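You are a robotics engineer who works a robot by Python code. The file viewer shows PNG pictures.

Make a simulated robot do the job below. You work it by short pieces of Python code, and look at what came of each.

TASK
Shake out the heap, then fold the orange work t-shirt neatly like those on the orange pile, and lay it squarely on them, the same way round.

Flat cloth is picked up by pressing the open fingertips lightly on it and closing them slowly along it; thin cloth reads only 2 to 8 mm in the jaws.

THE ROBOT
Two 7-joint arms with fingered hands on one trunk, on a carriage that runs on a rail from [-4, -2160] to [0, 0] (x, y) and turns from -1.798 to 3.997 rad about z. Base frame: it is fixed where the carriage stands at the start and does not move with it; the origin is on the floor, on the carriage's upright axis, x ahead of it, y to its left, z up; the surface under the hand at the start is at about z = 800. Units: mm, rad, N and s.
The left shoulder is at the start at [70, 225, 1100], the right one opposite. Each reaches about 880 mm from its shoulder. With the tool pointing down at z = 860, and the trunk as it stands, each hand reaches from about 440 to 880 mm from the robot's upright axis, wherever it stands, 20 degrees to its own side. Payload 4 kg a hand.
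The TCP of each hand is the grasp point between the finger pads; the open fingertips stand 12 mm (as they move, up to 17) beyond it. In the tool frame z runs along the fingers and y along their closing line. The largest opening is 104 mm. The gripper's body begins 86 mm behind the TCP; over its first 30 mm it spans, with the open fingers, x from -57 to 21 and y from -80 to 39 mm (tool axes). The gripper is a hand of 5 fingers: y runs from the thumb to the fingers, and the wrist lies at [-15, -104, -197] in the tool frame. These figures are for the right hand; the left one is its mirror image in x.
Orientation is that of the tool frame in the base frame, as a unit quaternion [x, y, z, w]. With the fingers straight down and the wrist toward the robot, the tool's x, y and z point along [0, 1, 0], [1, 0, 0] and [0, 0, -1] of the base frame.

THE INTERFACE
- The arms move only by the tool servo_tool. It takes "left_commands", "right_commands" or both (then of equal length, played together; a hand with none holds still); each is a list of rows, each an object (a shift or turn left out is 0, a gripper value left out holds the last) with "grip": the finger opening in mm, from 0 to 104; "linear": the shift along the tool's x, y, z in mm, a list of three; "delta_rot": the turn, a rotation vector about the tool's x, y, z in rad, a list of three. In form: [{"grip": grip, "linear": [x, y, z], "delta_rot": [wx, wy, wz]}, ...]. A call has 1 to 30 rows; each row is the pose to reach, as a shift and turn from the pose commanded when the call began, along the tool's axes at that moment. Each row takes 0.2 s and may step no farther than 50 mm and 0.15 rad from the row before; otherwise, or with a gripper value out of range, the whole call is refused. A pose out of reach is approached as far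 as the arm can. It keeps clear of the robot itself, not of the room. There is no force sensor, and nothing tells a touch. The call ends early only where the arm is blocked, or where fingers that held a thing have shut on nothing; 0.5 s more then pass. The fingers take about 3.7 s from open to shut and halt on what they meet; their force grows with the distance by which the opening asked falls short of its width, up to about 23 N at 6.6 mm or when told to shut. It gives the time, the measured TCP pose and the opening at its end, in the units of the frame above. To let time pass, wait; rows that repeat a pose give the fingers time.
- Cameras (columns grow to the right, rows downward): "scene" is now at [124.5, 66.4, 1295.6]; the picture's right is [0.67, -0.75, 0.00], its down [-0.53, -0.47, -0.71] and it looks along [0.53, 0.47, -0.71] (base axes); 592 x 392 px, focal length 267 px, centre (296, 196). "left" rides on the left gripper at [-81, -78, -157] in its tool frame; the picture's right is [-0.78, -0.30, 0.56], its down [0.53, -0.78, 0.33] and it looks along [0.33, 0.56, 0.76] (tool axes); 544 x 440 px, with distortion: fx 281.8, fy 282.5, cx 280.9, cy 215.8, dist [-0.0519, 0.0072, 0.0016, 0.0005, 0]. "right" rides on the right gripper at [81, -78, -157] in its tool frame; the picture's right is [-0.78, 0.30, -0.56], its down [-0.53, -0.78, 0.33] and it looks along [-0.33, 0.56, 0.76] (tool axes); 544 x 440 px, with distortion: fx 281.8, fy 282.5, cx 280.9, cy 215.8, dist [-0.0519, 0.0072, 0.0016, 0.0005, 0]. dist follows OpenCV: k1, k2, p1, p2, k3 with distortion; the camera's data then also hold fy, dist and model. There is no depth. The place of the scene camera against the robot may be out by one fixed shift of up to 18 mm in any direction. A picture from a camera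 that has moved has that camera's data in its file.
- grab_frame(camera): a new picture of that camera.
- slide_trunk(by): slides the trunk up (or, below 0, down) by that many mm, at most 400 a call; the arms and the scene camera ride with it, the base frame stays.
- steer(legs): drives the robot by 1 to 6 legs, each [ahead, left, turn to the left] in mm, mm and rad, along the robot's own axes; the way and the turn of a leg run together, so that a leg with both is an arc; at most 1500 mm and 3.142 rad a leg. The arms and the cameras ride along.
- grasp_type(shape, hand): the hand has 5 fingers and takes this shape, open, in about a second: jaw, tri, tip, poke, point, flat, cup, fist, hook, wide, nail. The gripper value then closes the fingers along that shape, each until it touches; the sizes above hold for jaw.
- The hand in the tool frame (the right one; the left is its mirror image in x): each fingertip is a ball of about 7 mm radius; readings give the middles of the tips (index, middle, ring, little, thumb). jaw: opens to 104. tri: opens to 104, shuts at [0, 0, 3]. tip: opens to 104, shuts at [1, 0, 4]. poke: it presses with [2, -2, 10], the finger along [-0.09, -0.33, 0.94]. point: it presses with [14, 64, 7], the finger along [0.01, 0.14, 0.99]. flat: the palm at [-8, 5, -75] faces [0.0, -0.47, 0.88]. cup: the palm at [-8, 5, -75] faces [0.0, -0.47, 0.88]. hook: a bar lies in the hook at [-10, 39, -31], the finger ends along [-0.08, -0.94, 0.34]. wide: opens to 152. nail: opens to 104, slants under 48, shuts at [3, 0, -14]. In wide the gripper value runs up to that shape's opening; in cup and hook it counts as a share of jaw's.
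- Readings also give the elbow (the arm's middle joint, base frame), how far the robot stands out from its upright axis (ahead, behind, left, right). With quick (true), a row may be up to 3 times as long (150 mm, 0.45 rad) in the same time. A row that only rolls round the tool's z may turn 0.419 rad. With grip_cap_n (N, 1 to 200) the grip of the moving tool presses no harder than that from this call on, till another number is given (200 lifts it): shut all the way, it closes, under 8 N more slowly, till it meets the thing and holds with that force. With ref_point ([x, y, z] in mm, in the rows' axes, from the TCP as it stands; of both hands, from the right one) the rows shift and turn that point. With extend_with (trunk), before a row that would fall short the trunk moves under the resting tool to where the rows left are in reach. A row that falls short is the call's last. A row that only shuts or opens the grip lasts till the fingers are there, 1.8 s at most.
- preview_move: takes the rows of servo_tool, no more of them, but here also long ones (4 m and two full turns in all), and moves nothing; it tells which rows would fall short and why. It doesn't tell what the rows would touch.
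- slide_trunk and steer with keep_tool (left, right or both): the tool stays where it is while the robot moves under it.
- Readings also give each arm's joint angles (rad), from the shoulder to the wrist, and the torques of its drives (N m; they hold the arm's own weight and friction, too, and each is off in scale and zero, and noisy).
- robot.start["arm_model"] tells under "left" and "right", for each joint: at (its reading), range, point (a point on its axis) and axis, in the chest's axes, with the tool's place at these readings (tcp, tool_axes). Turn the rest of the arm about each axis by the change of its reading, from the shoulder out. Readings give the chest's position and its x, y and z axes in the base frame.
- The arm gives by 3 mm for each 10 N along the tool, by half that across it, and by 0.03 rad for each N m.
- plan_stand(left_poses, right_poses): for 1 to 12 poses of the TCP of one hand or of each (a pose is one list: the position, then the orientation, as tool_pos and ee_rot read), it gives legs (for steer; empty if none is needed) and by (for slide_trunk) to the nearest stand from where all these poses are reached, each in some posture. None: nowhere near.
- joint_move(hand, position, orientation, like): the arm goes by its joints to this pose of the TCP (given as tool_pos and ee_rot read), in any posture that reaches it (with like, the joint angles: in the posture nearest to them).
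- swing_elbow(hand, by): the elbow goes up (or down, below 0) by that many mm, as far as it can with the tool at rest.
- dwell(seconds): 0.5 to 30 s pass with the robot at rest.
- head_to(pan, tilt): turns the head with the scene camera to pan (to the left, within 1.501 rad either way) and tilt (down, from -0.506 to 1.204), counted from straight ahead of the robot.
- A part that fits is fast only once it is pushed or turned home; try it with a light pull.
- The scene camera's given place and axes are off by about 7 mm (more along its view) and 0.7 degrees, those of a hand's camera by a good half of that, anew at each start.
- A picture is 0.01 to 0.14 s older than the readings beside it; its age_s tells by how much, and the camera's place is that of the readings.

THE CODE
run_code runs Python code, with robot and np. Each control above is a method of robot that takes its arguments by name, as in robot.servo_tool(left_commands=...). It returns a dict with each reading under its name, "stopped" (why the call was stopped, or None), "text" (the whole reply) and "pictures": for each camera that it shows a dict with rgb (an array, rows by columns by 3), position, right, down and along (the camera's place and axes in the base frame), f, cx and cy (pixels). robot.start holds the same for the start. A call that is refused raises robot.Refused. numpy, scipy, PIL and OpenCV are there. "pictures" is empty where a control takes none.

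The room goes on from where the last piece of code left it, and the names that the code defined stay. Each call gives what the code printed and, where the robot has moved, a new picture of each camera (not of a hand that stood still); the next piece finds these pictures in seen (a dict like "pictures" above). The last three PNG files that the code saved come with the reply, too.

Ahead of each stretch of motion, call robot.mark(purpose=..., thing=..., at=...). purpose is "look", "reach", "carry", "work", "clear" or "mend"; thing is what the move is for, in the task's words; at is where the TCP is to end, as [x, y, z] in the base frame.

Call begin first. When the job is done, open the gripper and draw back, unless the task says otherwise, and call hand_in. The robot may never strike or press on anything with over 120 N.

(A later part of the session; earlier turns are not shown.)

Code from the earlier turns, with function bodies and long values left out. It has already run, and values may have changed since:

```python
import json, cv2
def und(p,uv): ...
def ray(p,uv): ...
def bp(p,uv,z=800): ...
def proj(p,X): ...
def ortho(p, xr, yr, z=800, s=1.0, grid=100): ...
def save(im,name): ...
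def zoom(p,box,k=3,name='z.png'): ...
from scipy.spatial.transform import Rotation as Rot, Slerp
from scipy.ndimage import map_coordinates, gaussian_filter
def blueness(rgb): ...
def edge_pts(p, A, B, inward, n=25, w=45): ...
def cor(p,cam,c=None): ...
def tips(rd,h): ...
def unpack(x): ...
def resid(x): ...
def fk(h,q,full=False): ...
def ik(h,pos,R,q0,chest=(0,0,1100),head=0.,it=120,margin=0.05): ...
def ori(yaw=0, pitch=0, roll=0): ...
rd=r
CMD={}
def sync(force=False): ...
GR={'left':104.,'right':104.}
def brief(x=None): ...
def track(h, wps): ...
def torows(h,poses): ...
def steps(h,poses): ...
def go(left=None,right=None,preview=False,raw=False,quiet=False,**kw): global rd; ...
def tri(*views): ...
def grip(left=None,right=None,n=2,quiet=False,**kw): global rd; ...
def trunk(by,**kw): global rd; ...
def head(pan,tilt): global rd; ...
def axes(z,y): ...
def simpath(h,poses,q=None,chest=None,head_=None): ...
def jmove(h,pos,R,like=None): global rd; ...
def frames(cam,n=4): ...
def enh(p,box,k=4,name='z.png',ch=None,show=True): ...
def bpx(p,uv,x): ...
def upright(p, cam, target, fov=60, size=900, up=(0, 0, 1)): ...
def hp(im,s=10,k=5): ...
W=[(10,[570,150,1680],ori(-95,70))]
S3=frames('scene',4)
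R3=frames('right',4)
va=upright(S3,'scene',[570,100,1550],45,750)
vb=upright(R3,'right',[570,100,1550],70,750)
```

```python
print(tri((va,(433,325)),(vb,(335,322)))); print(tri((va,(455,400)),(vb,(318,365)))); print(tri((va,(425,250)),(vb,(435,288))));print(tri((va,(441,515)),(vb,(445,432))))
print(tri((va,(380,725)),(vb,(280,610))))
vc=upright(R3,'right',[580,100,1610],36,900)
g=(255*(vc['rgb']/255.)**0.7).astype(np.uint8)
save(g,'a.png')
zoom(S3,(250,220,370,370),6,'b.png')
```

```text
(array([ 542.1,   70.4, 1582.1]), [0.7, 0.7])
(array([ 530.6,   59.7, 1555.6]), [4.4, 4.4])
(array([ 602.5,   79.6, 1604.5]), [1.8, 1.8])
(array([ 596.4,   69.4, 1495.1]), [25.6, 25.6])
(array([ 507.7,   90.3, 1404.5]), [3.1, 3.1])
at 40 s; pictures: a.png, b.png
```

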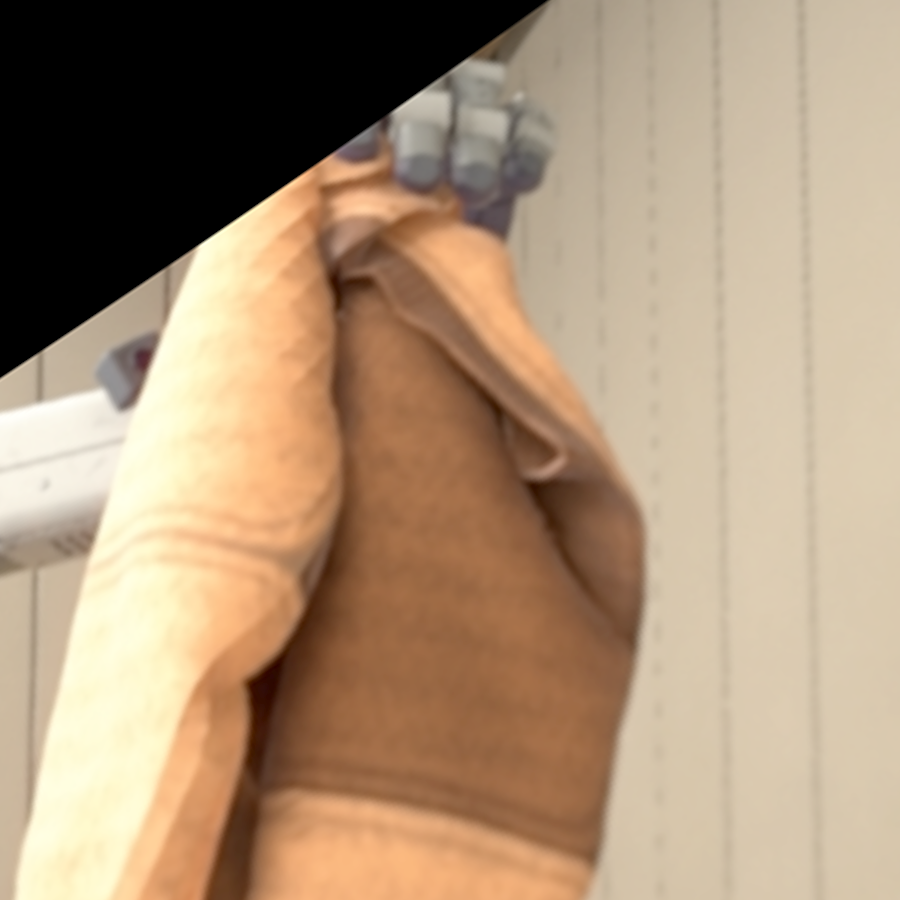

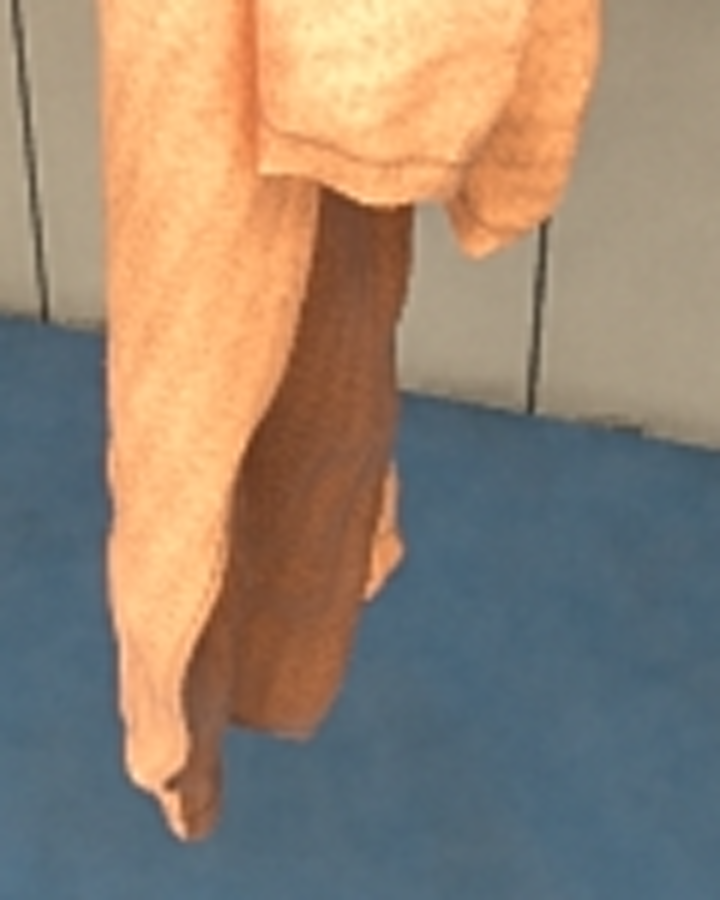

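```python
print(tri((va,(262,365)),(vb,(256,325))))
Rg=axes([-0.15,0.95,-0.25],[1,0.15,0])
tgt=np.array([534,94,1577]); pre=tgt-60*Rg.apply([0,0,1])
W=[(7,pre,Rg,60)]
simpath('right',track('right',W))
robot.mark(purpose="reach", thing="shoulder of the t-shirt", at=tgt.tolist())
go(right=W)
S3=frames('scene',2); R3=frames('right',2)
va=upright(S3,'scene',[550,80,1580],30,750); vb=upright(R3,'right',[550,80,1580],70,750)
save(np.hstack([va['rgb'],vb['rgb']]),'a.png')
for v in (va,vb): print(proj(v,tips(rd,'right')).round(), proj(v,tgt).round())
```

```text
(array([ 495.6,  135.5, 1577.2]), [4.0, 4.0])
right worst 0.5 q [ 1.57  0.62 -0.96  1.78  1.53 -0.81  1.57] elbow [ 355. -410. 1446.]
t 41.7 stopped None base [0.5, -2.4, -0.003] chest [0.5, -0.2, 1434.0] head [0.248, 0.452]
left [569.9, 149.4, 1680.9] z [-0.08 -0.94 -0.34] y [-0.03 -0.34  0.94] open 9.0 q [-1.023, 2.414, 1.241, 1.04, 0.574, 1.314, 1.745] elb [301.0, 437.0, 1567.0] err [-0.1 -0.6  0.9] 0.006
right [543.5, 36.5, 1591.9] z [-0.16  0.95 -0.25] y [ 0.99  0.16 -0.  ] open 55.9 q [1.566, 0.618, -0.953, 1.773, 1.536, -0.815, 1.56] elb [357.0, -409.0, 1444.0] err [ 0.4 -0.1 -0.2] 0.006
[[488. 306.]
 [504. 357.]
 [522. 401.]
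 [571. 436.]
 [537. 368.]] [[320. 396.]]
[[467. 371.]
 [473. 411.]
 [483. 446.]
 [500. 491.]
 [306. 439.]] [[332. 371.]]
at 42 s; pictures: scene, right, a.png
```

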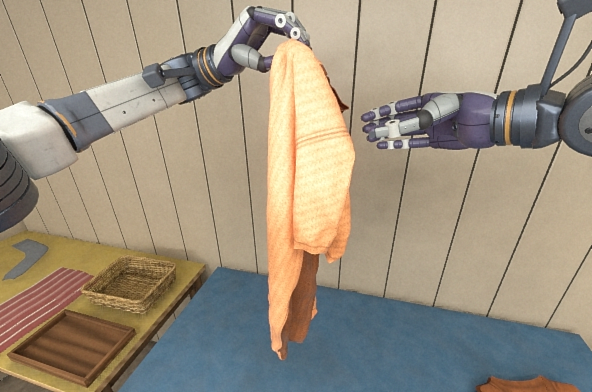

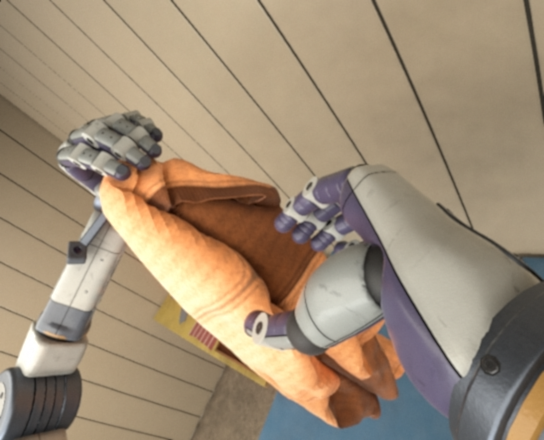

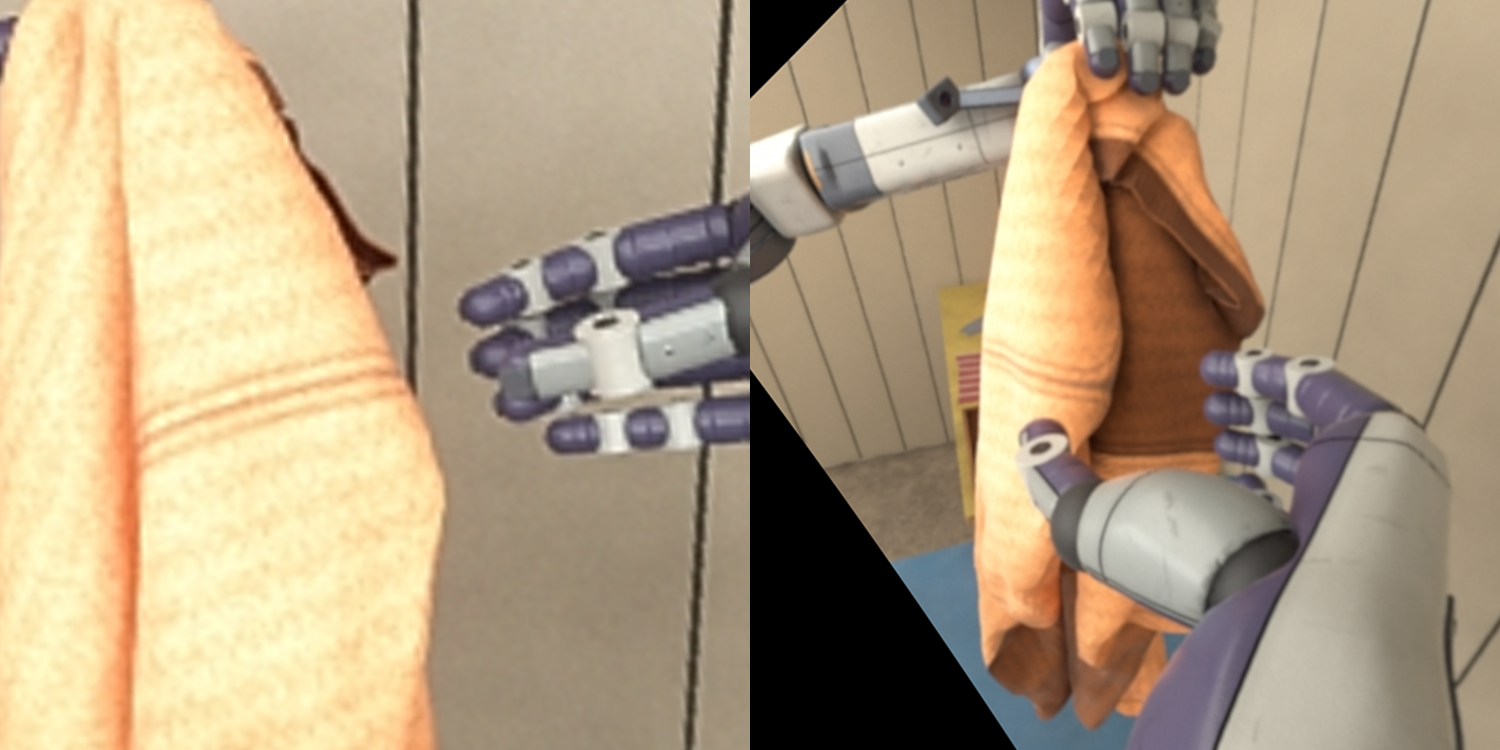

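```python
tgt=np.array([527,97,1581])
go(right=[(2,pre+[-7,15,-2],None,66),(5,tgt,None,66)])
grip(right=0,n=2)
print(rd['right_fingertips'])
```

```text
t 43.8 stopped None base [0.5, -2.4, -0.003] chest [0.3, 0.2, 1434.4] head [0.248, 0.452]
left [569.6, 150.0, 1680.8] z [-0.08 -0.94 -0.34] y [-0.03 -0.34  0.94] open 9.0 q [-1.025, 2.412, 1.241, 1.04, 0.574, 1.314, 1.745] elb [301.0, 437.0, 1567.0] err [-0.4  0.   0.8] 0.005
right [527.3, 97.2, 1581.1] z [-0.15  0.96 -0.25] y [ 0.99  0.16 -0.  ] open 66.0 q [1.599, 0.51, -1.035, 1.805, 1.344, -0.778, 1.763] elb [375.0, -376.0, 1453.0] err [0.3 0.2 0.1] 0.003
t 47.0 stopped None base [0.5, -2.4, -0.003] chest [0.2, -0.0, 1434.4] head [0.248, 0.452]
left [569.5, 149.6, 1680.9] z [-0.08 -0.94 -0.34] y [-0.03 -0.34  0.94] open 9.0 q [-1.025, 2.412, 1.241, 1.042, 0.574, 1.314, 1.745] elb [301.0, 437.0, 1567.0] err [-0.5 -0.4  0.9] 0.007
right [527.3, 96.8, 1581.1] z [-0.15  0.96 -0.25] y [ 0.99  0.16 -0.  ] open 0.0 q [1.599, 0.51, -1.033, 1.805, 1.344, -0.778, 1.763] elb [375.0, -376.0, 1453.0] err [ 0.3 -0.2  0.1] 0.003
[[7.1, 2.7, 3.6], [-10.9, 3.0, 3.5], [-26.9, 0.2, 0.9], [-43.1, 1.0, -12.1], [-0.1, -8.0, 4.0]]
at 47 s; pictures: scene, right
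```

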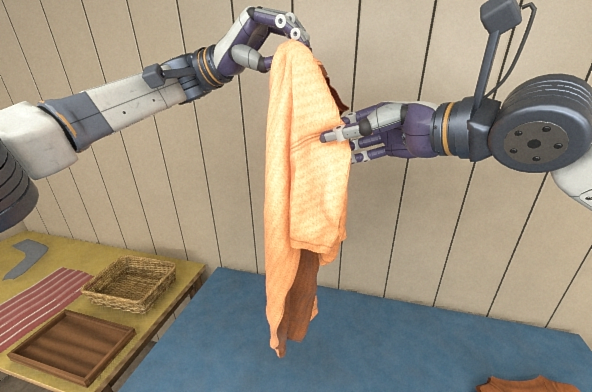

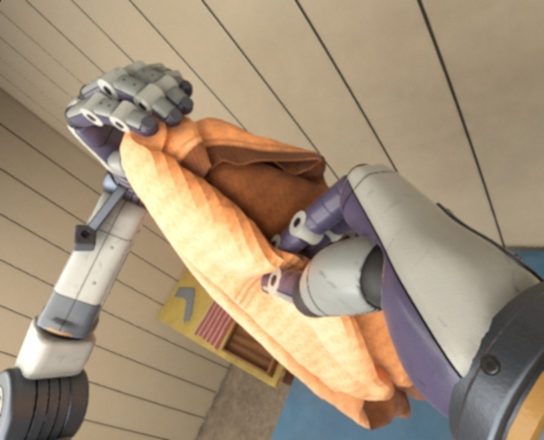

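```python
va=upright(seen['scene'],'scene',[530,95,1580],24,750); vb=upright(seen['right'],'right',[530,95,1580],45,750)
save(np.hstack([va['rgb'],vb['rgb']]),'a.png')
```

```text
at 47 s; pictures: a.png
```

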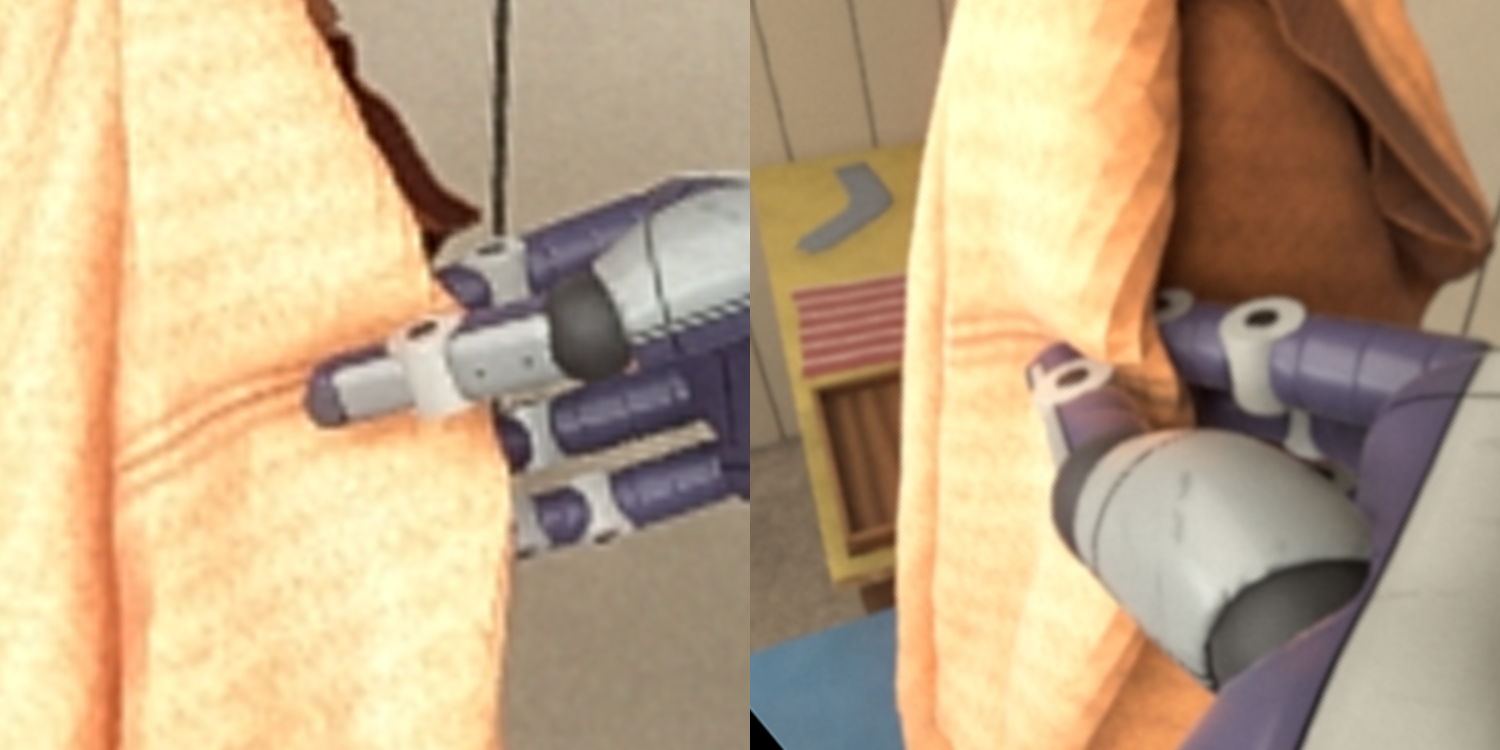

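```python
Rl=axes([0.1,-0.95,-0.3],[1,0.1,0])
LW=[(3,[572,185,1690],None,60),(6,[575,280,1680],ori(-85,70),66),(20,[560,310,1380],Rl,70)]
RW=[(5,[527,97,1581],None),(18,[560,30,1650],axes([0.15,0.45,-0.9],[1,0,0.15]))]
simpath('left',track('left',LW)); simpath('right',track('right',RW))
go(left=LW,right=RW,preview=True)
```

```text
left worst 0.7 q [-0.57  1.77  0.4   1.76  0.02  0.51  2.95] elbow [ 129.  556. 1489.]
right worst 0.6 q [ 2.14  0.33 -1.22  1.37  1.45 -1.46  1.26] elbow [ 341. -318. 1618.]
left max step [37.366  0.137]
right max step [10.154  0.09 ]
every row is in reach
left fingertips at the last pose, as now bent (base frame): [[576.0, 306.0, 1386.0], [570.0, 310.0, 1370.0], [566.0, 319.0, 1355.0], [566.0, 335.0, 1344.0], [560.0, 311.0, 1386.0]]
right fingertips at the last pose, as now bent (base frame): [[563.0, 38.0, 1650.0], [564.0, 22.0, 1642.0], [562.0, 6.0, 1637.0], [562.0, -14.0, 1642.0], [553.0, 31.0, 1645.0]]
at 47 s; pictures: scene
```

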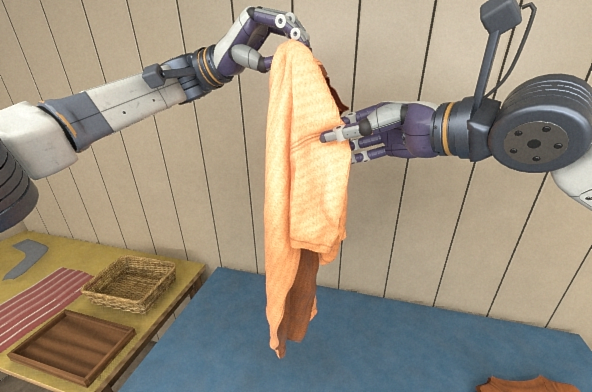

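```python
robot.mark(purpose="clear", thing="let go of the t-shirt's back", at=[575,320,1620])
grip(left=50,n=1,quiet=True)
LW=[(3,[572,215,1690],None,62),(10,[575,320,1620],ori(-70,60),70)]
RW=[(2,[527,97,1581],None),(13,[560,30,1650],axes([0.15,0.45,-0.9],[1,0,0.15]))]
go(left=LW,right=RW)
Rl=axes([0.1,-0.9,-0.45],[1,0.1,0])
for seed in ([1.17,0.89,-0.89,1.88,1.56,-0.42,1.46],[0.3,1.2,0,1.88,1.56,-0.6,1.0]):
    q,e,er,el=ik('left',[560,260,1340],Rl,seed,rd['chest position']); print(q.round(2),e,er,el.round())
```

```text
t 51.8 stopped None base [0.5, -2.4, -0.003] chest [0.1, -0.0, 1434.4] head [0.248, 0.452]
left [573.8, 319.7, 1620.6] z [ 0.3  -0.81 -0.5 ] y [ 0.17 -0.47  0.87] open 68.1 q [-0.836, 2.042, 1.052, 1.171, 0.262, 1.183, 1.805] elb [203.0, 519.9, 1541.0] err [-1.2 -0.3  0.6] 0.005
right [560.0, 30.3, 1649.7] z [ 0.15  0.45 -0.88] y [ 0.99 -0.01  0.16] open 0.0 q [2.143, 0.333, -1.22, 1.375, 1.45, -1.461, 1.269] elb [342.0, -318.0, 1618.0] err [ 0.   0.3 -0.3] 0.005
[ 0.81  1.36 -0.77  1.89  2.02 -0.54  0.67] 0.046806644639409485 6.98044036897619e-05 [ 141.  555. 1387.]
[ 0.44  1.13 -0.21  1.89  1.73 -0.8   0.8 ] 0.008486204910867497 1.9387236958817178e-05 [ 150.  531. 1308.]
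at 52 s; pictures: scene, right, left
```

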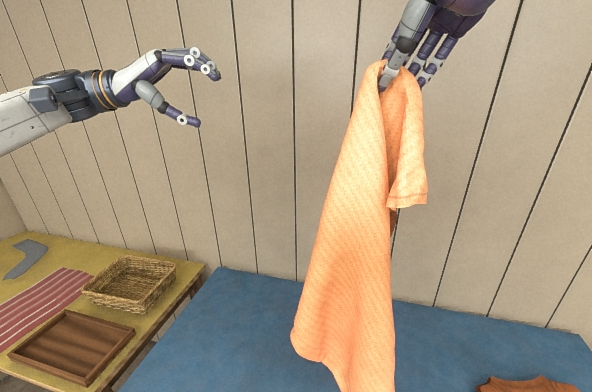

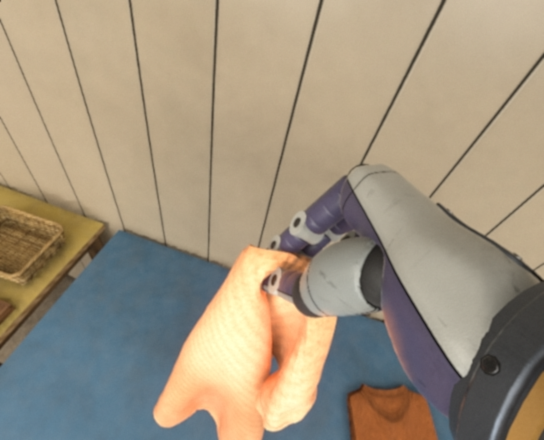

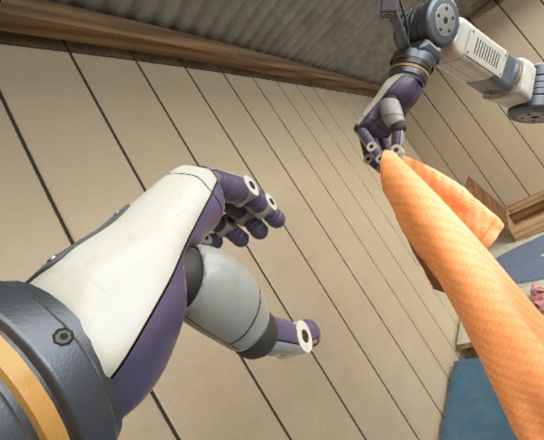

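```python
robot.mark(purpose="work", thing="turn the t-shirt's other shoulder to the left hand", at=[560,0,1680])
Rr2=Rot.from_euler('z',85,degrees=True)*axes([0.45,0.2,-0.87],[1,0,0.45])
RW=[(13,[560,0,1690],Rr2)]
simpath('right',track('right',RW))
go(right=RW)
robot.mark(purpose="reach", thing="other shoulder of the t-shirt", at=[570,270,1340])
Rl=axes([0.0,-0.95,-0.3],[1,0.0,0])
q,e,er,el=ik('left',[570,270,1340],Rl,[0.44,1.13,-0.21,1.89,1.73,-0.8,0.8],rd['chest position']); print(q.round(2),e)
jmove('left',[570,270,1340],Rl,q)
```

```text
right worst 0.2 q [ 2.02  0.1  -0.77  0.5   2.08 -1.7  -0.57] elbow [ 369. -248. 1594.]
t 55.1 stopped None base [0.5, -2.4, -0.003] chest [0.2, 0.0, 1435.3] head [0.248, 0.452]
left [573.9, 319.6, 1620.7] z [ 0.3  -0.81 -0.5 ] y [ 0.17 -0.47  0.87] open 68.1 q [-0.836, 2.042, 1.052, 1.173, 0.262, 1.182, 1.803] elb [203.0, 520.0, 1542.0] err [-1.1 -0.4  0.7] 0.005
right [560.1, -0.1, 1689.7] z [-0.16  0.47 -0.87] y [0.09 0.88 0.46] open 0.0 q [2.005, 0.112, -0.75, 0.525, 2.056, -1.696, -0.55] elb [372.0, -250.0, 1591.0] err [ 0.1 -0.1 -0.3] 0.004
[ 0.45  1.02 -0.18  1.71  1.98 -0.9   0.54] 0.0038501403923560914
t 59.0 stopped None base [0.5, -2.4, -0.003] chest [0.1, -0.1, 1435.9] head [0.248, 0.452]
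left [570.0, 269.4, 1339.8] z [ 0.   -0.95 -0.3 ] y [ 1.  0. -0.] open 68.1 q [0.642, 1.234, -0.571, 1.71, 2.314, -0.689, 0.351] elb [157.0, 542.0, 1348.0] err [ 0.  -0.6 -0.2] 0.001
right [560.1, 0.1, 1690.1] z [-0.16  0.46 -0.87] y [0.08 0.89 0.46] open 0.0 q [2.012, 0.11, -0.766, 0.51, 2.073, -1.7, -0.562] elb [371.0, -248.0, 1594.0] err [0.1 0.1 0.1] 0.004
at 59 s; pictures: scene, right, left
```

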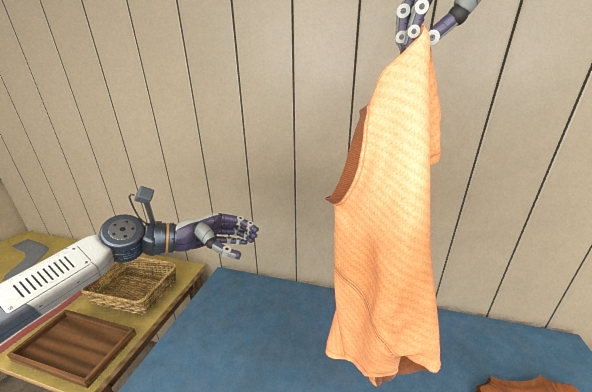

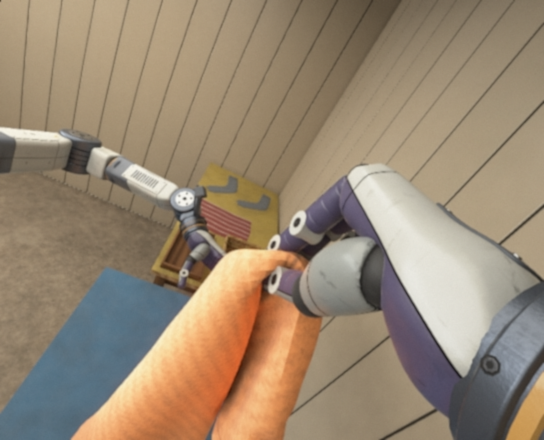

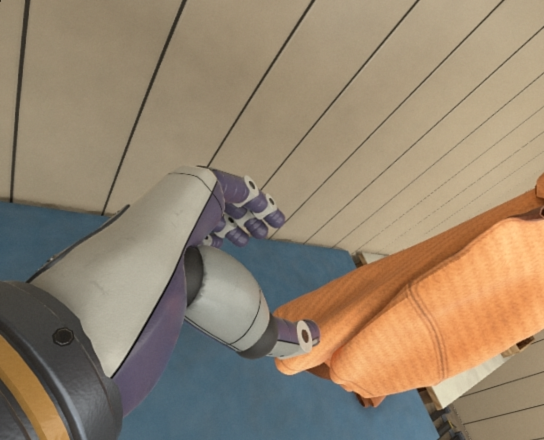

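```python
S3=frames('scene',4); L3=frames('left',4)
va=upright(S3,'scene',[560,60,1370],55,750); vb=upright(L3,'left',[560,60,1300],65,750)
save(np.hstack([va['rgb'],vb['rgb']]),'a.png'); save(np.hstack([hp(va['rgb']),hp(vb['rgb'])]),'b.png')
zoom(S3,(315,20,455,240),5,'c.png')
```

```text
at 60 s; pictures: a.png, b.png, c.png
```

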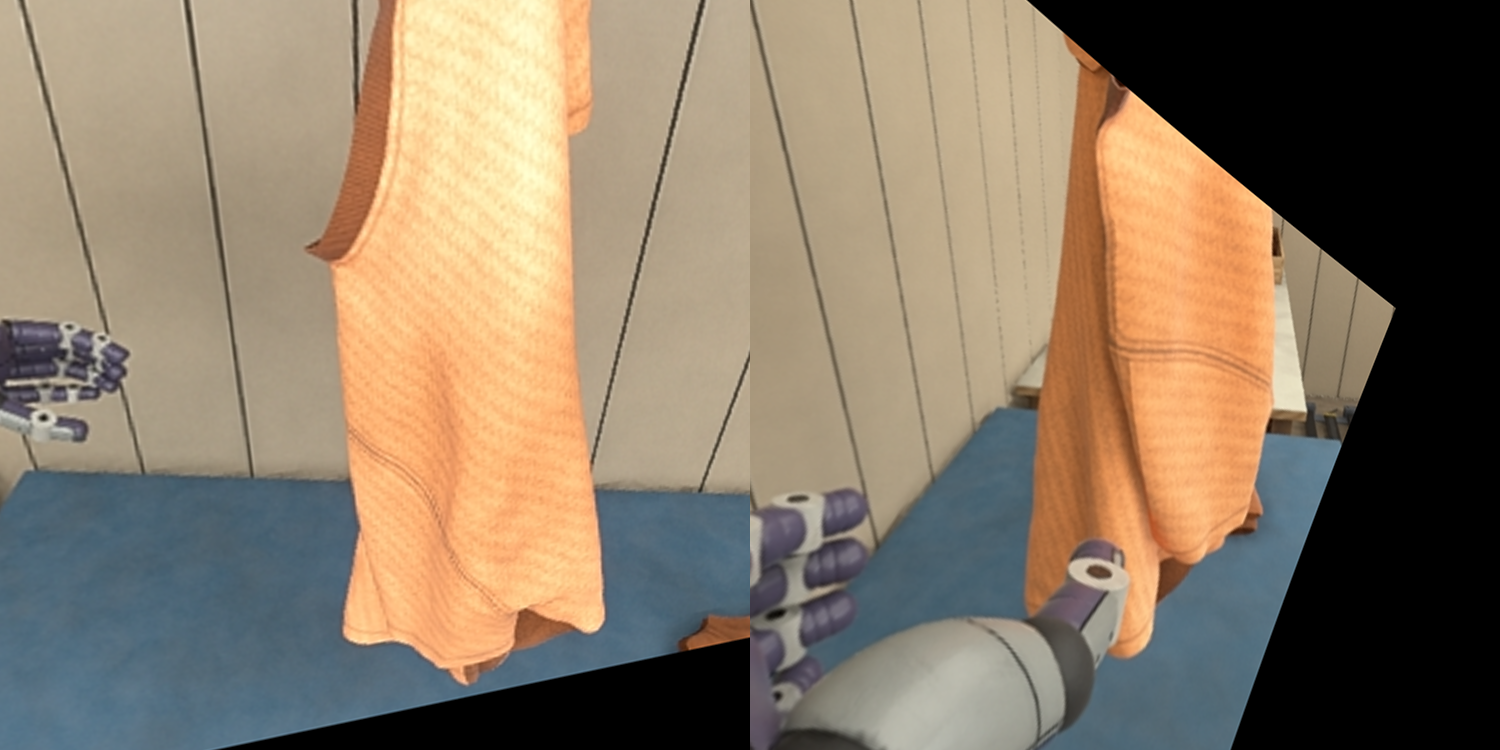

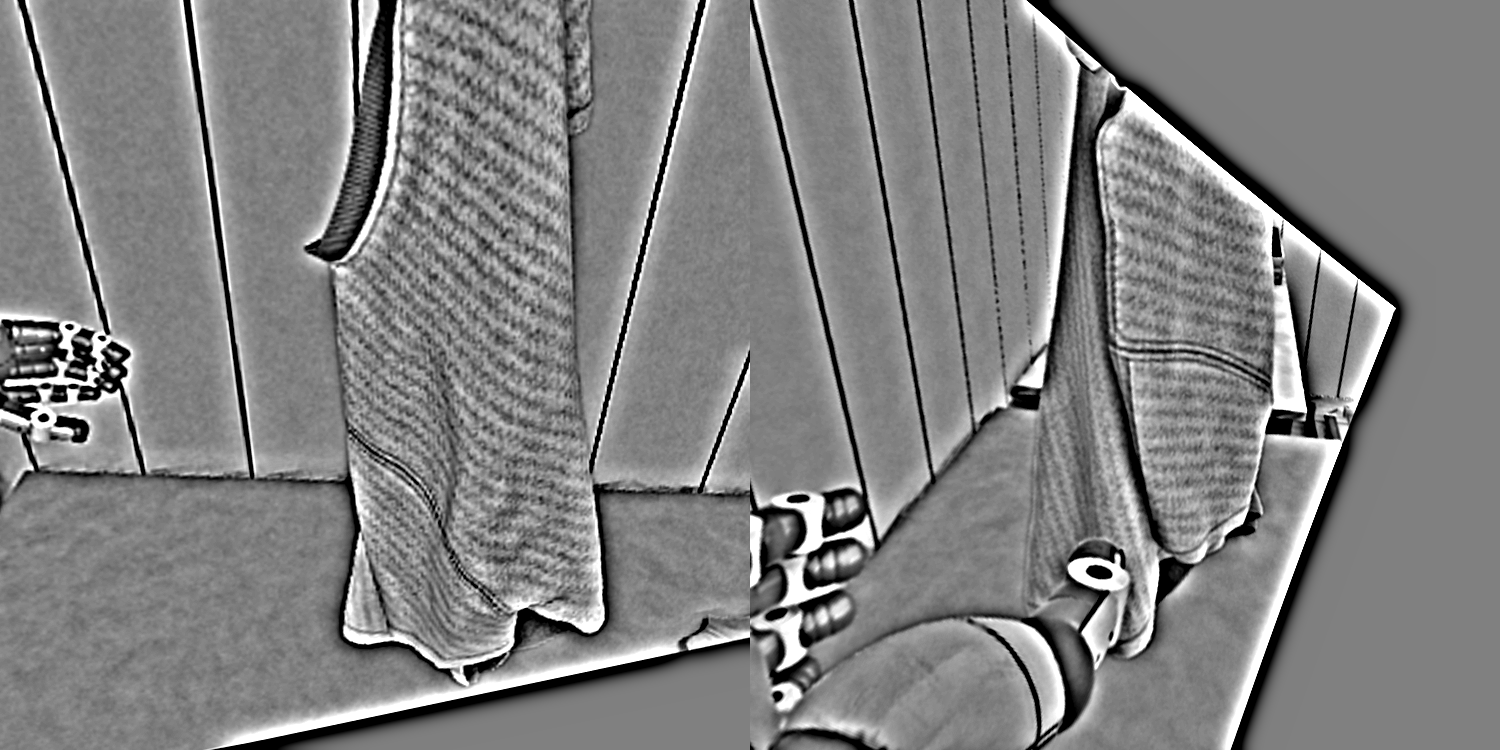

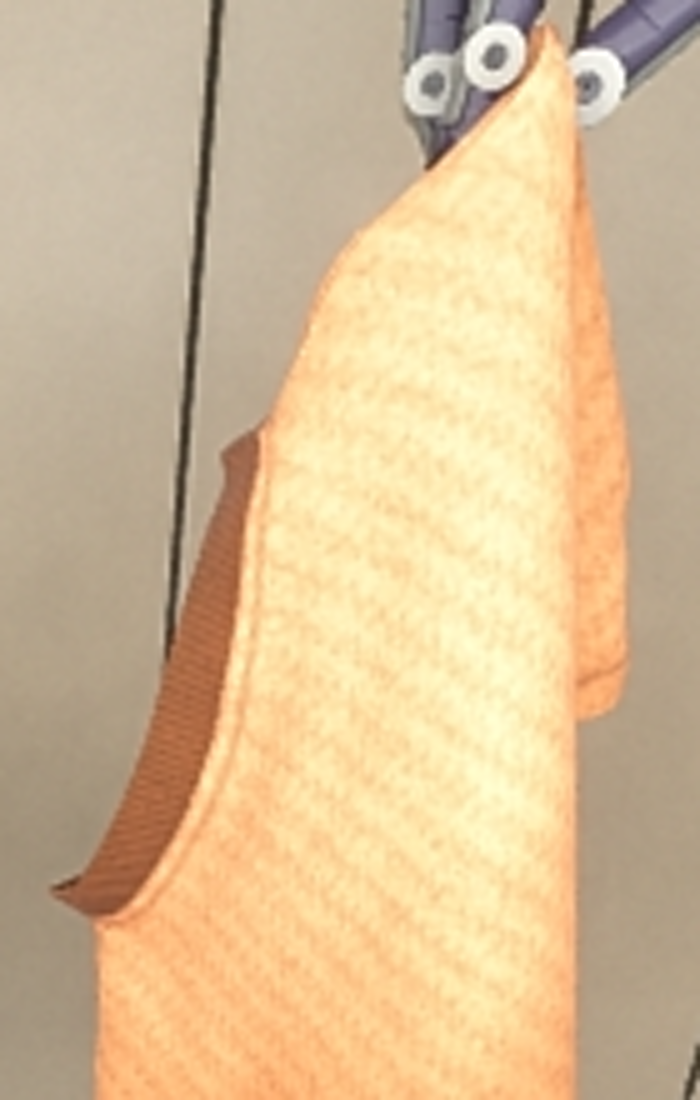

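```python
print(tri((va,(348,428)),(vb,(364,346)))); print(tri((va,(332,265)),(vb,(352,135))))
for a in [(375,452),(405,475),(430,500)]:
    best=min([(tri((va,a),(vb,b))[1][0],b) for b in [(380,350),(400,350),(420,350),(440,352),(460,356),(480,363),(500,373),(518,385)]]); print(a,best,tri((va,a),(vb,best[1])))
print(tri((va,(388,640)),(vb,(420,555))))
```

```text
(array([ 560.6,   79.2, 1325. ]), [3.7, 3.7])
(array([ 567.5,   88. , 1447.8]), [3.1, 3.1])
(375, 452) (1.4, (420, 350)) (array([ 532.5,   59.2, 1320.7]), [1.4, 1.4])
(405, 475) (0.8, (440, 352)) (array([ 521.4,   37.4, 1310.6]), [0.8, 0.8])
(430, 500) (0.2, (460, 356)) (array([ 508.5,   19.5, 1300.6]), [0.2, 0.2])
(array([ 520.7,   43.3, 1131.6]), [9.6, 9.6])
at 60 s; pictures: none, as the robot has not moved
```

```python
Rl=axes([-0.58,-0.8,-0.15],[0.8,-0.58,0])
tgt=np.array([541,63,1323]); pre=tgt-62*Rl.apply([0,0,1])
W=[(8,pre,Rl,52)]
simpath('left',track('left',W))
robot.mark(purpose="reach", thing="other shoulder of the t-shirt", at=tgt.tolist())
go(left=W)
S3=frames('scene',2); L3=frames('left',2)
va=upright(S3,'scene',[550,80,1325],30,750); vb=upright(L3,'left',[550,80,1325],70,750)
for v in (va,vb):
    u=proj(v,tgt)[0]; cv2.circle(v['rgb'],(int(u[0]),int(u[1])),5,(0,255,0),1)
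    print(proj(v,tips(rd,'left')).round().tolist())
save(np.hstack([va['rgb'],vb['rgb']]),'a.png')
```

```text
left worst 0.7 q [ 0.96  0.66 -0.73  1.27  2.34 -1.25  0.18] elbow [ 305.  423. 1288.]
t 61.9 stopped None base [0.5, -2.4, -0.003] chest [-0.1, 0.3, 1435.4] head [0.248, 0.452]
left [576.4, 112.1, 1332.8] z [-0.58 -0.8  -0.15] y [ 0.81 -0.59  0.  ] open 52.0 q [0.956, 0.656, -0.73, 1.269, 2.339, -1.248, 0.185] elb [305.0, 422.0, 1287.0] err [-0.6 -0.5  0.5] 0.003
right [559.7, 0.6, 1690.3] z [-0.16  0.46 -0.87] y [0.08 0.89 0.46] open 0.0 q [2.014, 0.108, -0.766, 0.506, 2.073, -1.702, -0.564] elb [370.0, -248.0, 1594.0] err [-0.3  0.6  0.3] 0.004
[[364.0, 266.0], [361.0, 298.0], [350.0, 322.0], [326.0, 328.0], [242.0, 357.0]]
[[251.0, 372.0], [255.0, 410.0], [248.0, 454.0], [227.0, 499.0], [416.0, 425.0]]
at 62 s; pictures: scene, left, a.png
```

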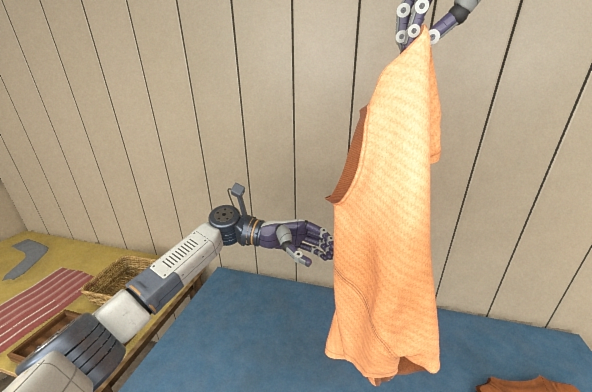

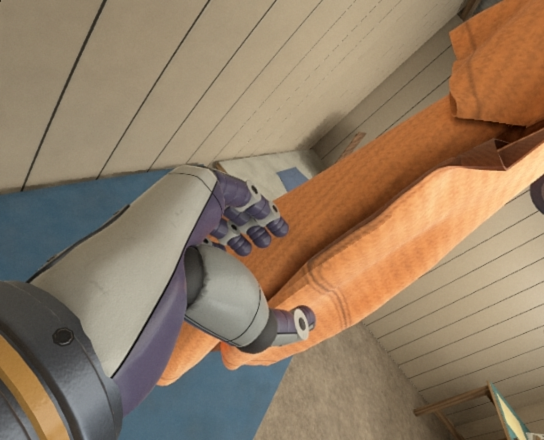

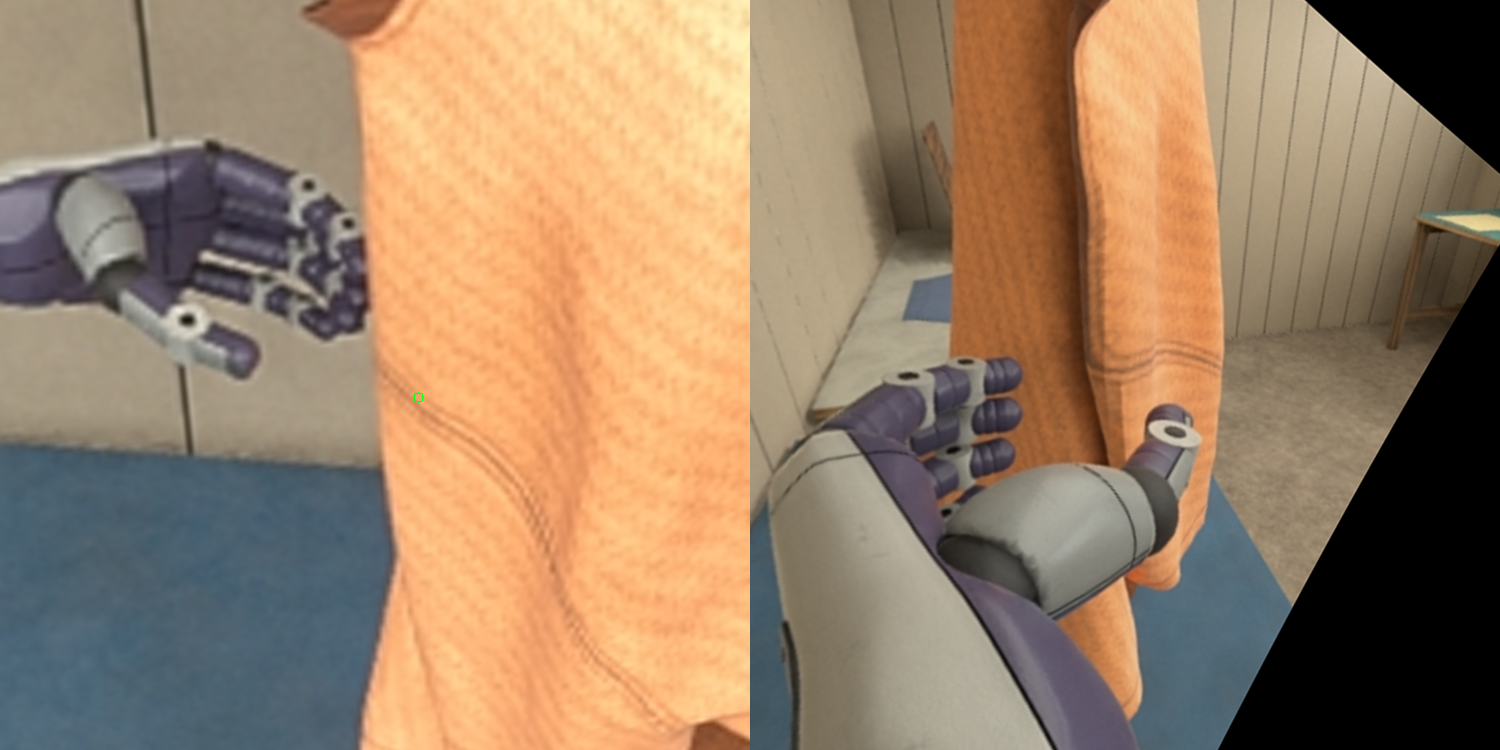

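```python
X,e=tri((va,(380,375)),(vb,(340,371))); print(X,e,proj(vb,tgt))
tgt=X+np.array([-19,-17,-2]); print(tgt)
assert np.linalg.norm(tgt-[541,63,1323])<15
go(left=[(4,tgt,None,52)])
grip(left=0,n=2); print(rd['left_fingertips'])
```

```text
[ 560.8   76.3 1322.1] [5.3, 5.3] [[385.0807 359.0598]]
[ 541.8   59.3 1320.1]
t 64.8 stopped None base [0.5, -2.4, -0.003] chest [0.2, -0.2, 1435.4] head [0.248, 0.452]
left [541.7, 58.6, 1320.0] z [-0.58 -0.8  -0.15] y [ 0.81 -0.59  0.  ] open 52.0 q [0.871, 0.653, -0.749, 1.477, 2.278, -1.082, 0.257] elb [292.0, 421.0, 1267.0] err [-0.1 -0.7 -0.1] 0.002
right [560.2, -0.1, 1690.1] z [-0.16  0.46 -0.87] y [0.08 0.89 0.46] open 0.0 q [2.014, 0.108, -0.766, 0.506, 2.073, -1.702, -0.564] elb [370.0, -248.0, 1594.0] err [ 0.2 -0.1  0.1] 0.004
t 67.6 stopped None base [0.5, -2.4, -0.003] chest [0.2, -0.1, 1435.4] head [0.248, 0.452]
left [541.8, 59.0, 1320.0] z [-0.58 -0.8  -0.15] y [ 0.81 -0.59  0.  ] open 0.0 q [0.871, 0.653, -0.749, 1.477, 2.278, -1.082, 0.257] elb [292.0, 421.0, 1267.0] err [ 0.  -0.3 -0.1] 0.002
right [560.2, 0.0, 1690.1] z [-0.16  0.46 -0.87] y [0.08 0.89 0.46] open 0.0 q [2.014, 0.108, -0.766, 0.506, 2.073, -1.702, -0.564] elb [371.0, -248.0, 1594.0] err [0.2 0.  0.1] 0.004
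[[-7.0, 5.2, 4.9], [13.2, 1.4, 5.7], [28.5, -1.3, -0.1], [43.6, 2.3, -12.2], [0.6, -6.9, 4.7]]
at 68 s; pictures: scene, left
```

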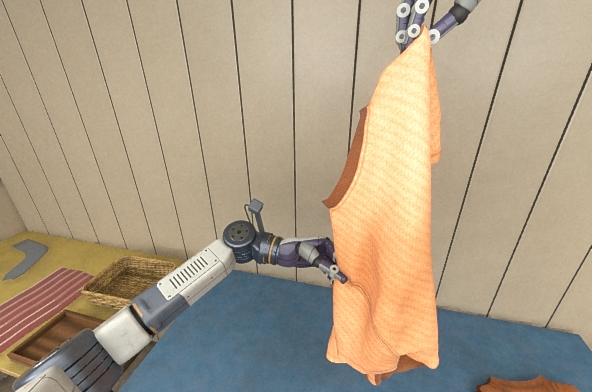

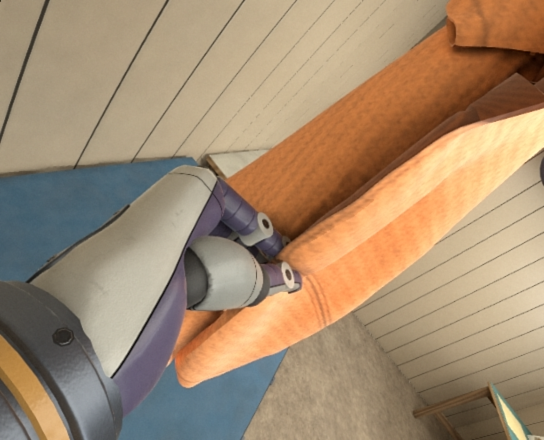

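```python
def ease(n):
    t=np.arange(1,n+1)/n; return 0.55*(3*t**2-2*t**3)+0.45*t
def pair(mid1,dir1,d1,RL,RR,n,dmid=None,gl=None,gr=None):
    pl,Rl0=CMD['left'];pr,Rr0=CMD['right']; m0=(pl+pr)/2; v0=pl-pr; d0=np.linalg.norm(v0); v0=v0/d0
    v1=np.array(dir1,float);v1/=np.linalg.norm(v1); ax=np.cross(v0,v1); an=np.arctan2(np.linalg.norm(ax),v0@v1); ax=ax/(np.linalg.norm(ax)+1e-12)
    sl=Slerp([0,1],Rot.concatenate([Rl0,RL])); sr=Slerp([0,1],Rot.concatenate([Rr0,RR])); L=[];R_=[]
    for s in np.clip(ease(n),0,1):
        v=Rot.from_rotvec(ax*an*s).apply(v0); d=d0+(d1-d0)*s-(0 if dmid is None else dmid*np.sin(np.pi*s)); m=m0+(np.array(mid1)-m0)*s
        L.append((m+v*d/2,sl(s),GR['left'] if gl is None else gl)); R_.append((m-v*d/2,sr(s),GR['right'] if gr is None else gr))
    return L,R_
L,R_=pair([580,20,1560],[0,1,0],365,ori(-10,15,-15),ori(10,15,15),18,dmid=25)
simpath('left',L);simpath('right',R_)
go(L,R_,raw=True,preview=True)
```

```text
left worst 0.7 q [ 1.76  0.86 -0.93  1.68  1.41 -1.47  0.7 ] elbow [ 299.  472. 1490.]
right worst 0.8 q [ 1.86  0.81 -1.09  1.69  1.43 -1.4   0.8 ] elbow [ 302. -461. 1515.]
left max step [20.248  0.093]
right max step [15.254  0.091]
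every row is in reach
left fingertips at the last pose, as now bent (base frame): [[584.0, 195.0, 1558.0], [585.0, 213.0, 1552.0], [586.0, 229.0, 1553.0], [590.0, 246.0, 1561.0], [574.0, 202.0, 1554.0]]
right fingertips at the last pose, as now bent (base frame): [[582.0, -154.0, 1559.0], [587.0, -171.0, 1553.0], [587.0, -188.0, 1552.0], [589.0, -206.0, 1561.0], [574.0, -164.0, 1554.0]]
at 69 s; pictures: scene
```

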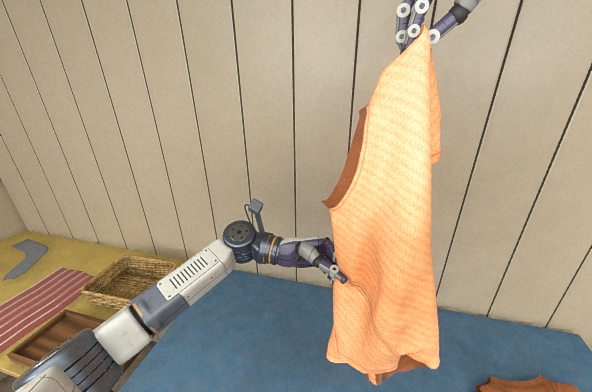

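```python
robot.mark(purpose="work", thing="spread the t-shirt by its shoulders", at=[580,202,1560])
go(L,R_,raw=True)
```

```text
t 73.5 stopped None base [0.5, -2.4, -0.003] chest [0.4, 0.1, 1434.5] head [0.248, 0.452]
left [580.8, 202.4, 1560.0] z [ 0.2  -0.3  -0.93] y [ 0.95 -0.17  0.26] open 0.0 q [1.758, 0.852, -0.925, 1.67, 1.414, -1.473, 0.696] elb [300.0, 470.0, 1490.0] err [ 0.8 -0.1  0. ] 0.004
right [580.7, -162.2, 1560.4] z [ 0.2   0.3  -0.93] y [0.95 0.17 0.26] open 0.0 q [1.861, 0.813, -1.079, 1.688, 1.431, -1.403, 0.792] elb [304.0, -460.0, 1514.0] err [0.7 0.3 0.4] 0.006
at 74 s; pictures: scene, right, left
```

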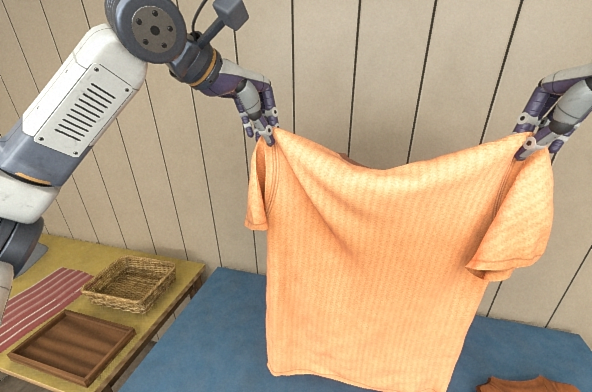

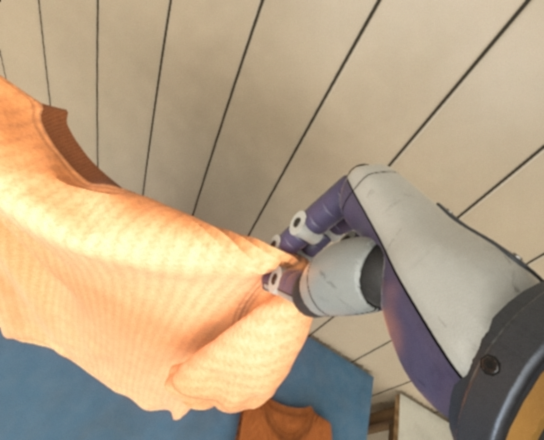

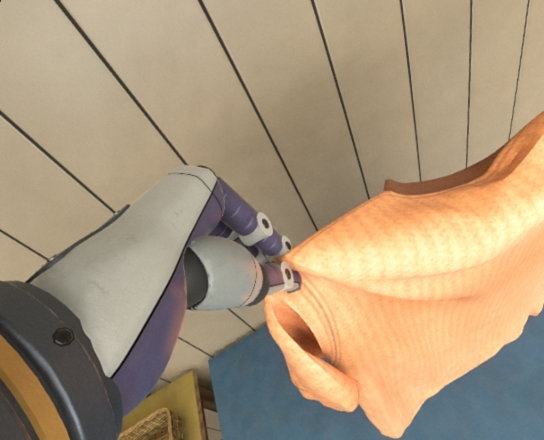

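```python
S4=frames('scene',3); s4=cor(S4,'scene')
def orthox(p,x,yr,zr,s=1.0):
    zs=np.arange(zr[1],zr[0],-1/s); ys=np.arange(yr[1],yr[0],-1/s); Z,Y=np.meshgrid(zs,ys,indexing='ij')
    uv=np.nan_to_num(proj(p,np.stack([np.full(Z.size,x),Y.ravel(),Z.ravel()],1)),nan=-100).astype(np.float32)
    return cv2.remap(np.ascontiguousarray(p['rgb']),uv[:,0].reshape(Z.shape),uv[:,1].reshape(Z.shape),cv2.INTER_CUBIC)
save(orthox(s4,575,(-350,350),(800,1650),1.2),'a.png')
print(bpx(s4,[(272,375),(448,390),(268,270),(487,285),(275,135),(522,150)],575).round())
print(proj(s4,tips(rd,'left')).round(1).tolist(),proj(s4,tips(rd,'right')).round(1).tolist())
```

```text
[[ 575.  236.  887.]
 [ 575. -187. 1013.]
 [ 575.  224. 1268.]
 [ 575. -182. 1322.]
 [ 575.  194. 1564.]
 [ 575. -161. 1561.]]
[[277.0, 137.2], [267.1, 140.1], [258.2, 139.2], [249.9, 133.4], [270.9, 140.5]] [[513.1, 148.9], [524.1, 152.5], [537.4, 154.1], [555.3, 148.7], [521.9, 153.4]]
at 76 s; pictures: a.png
```

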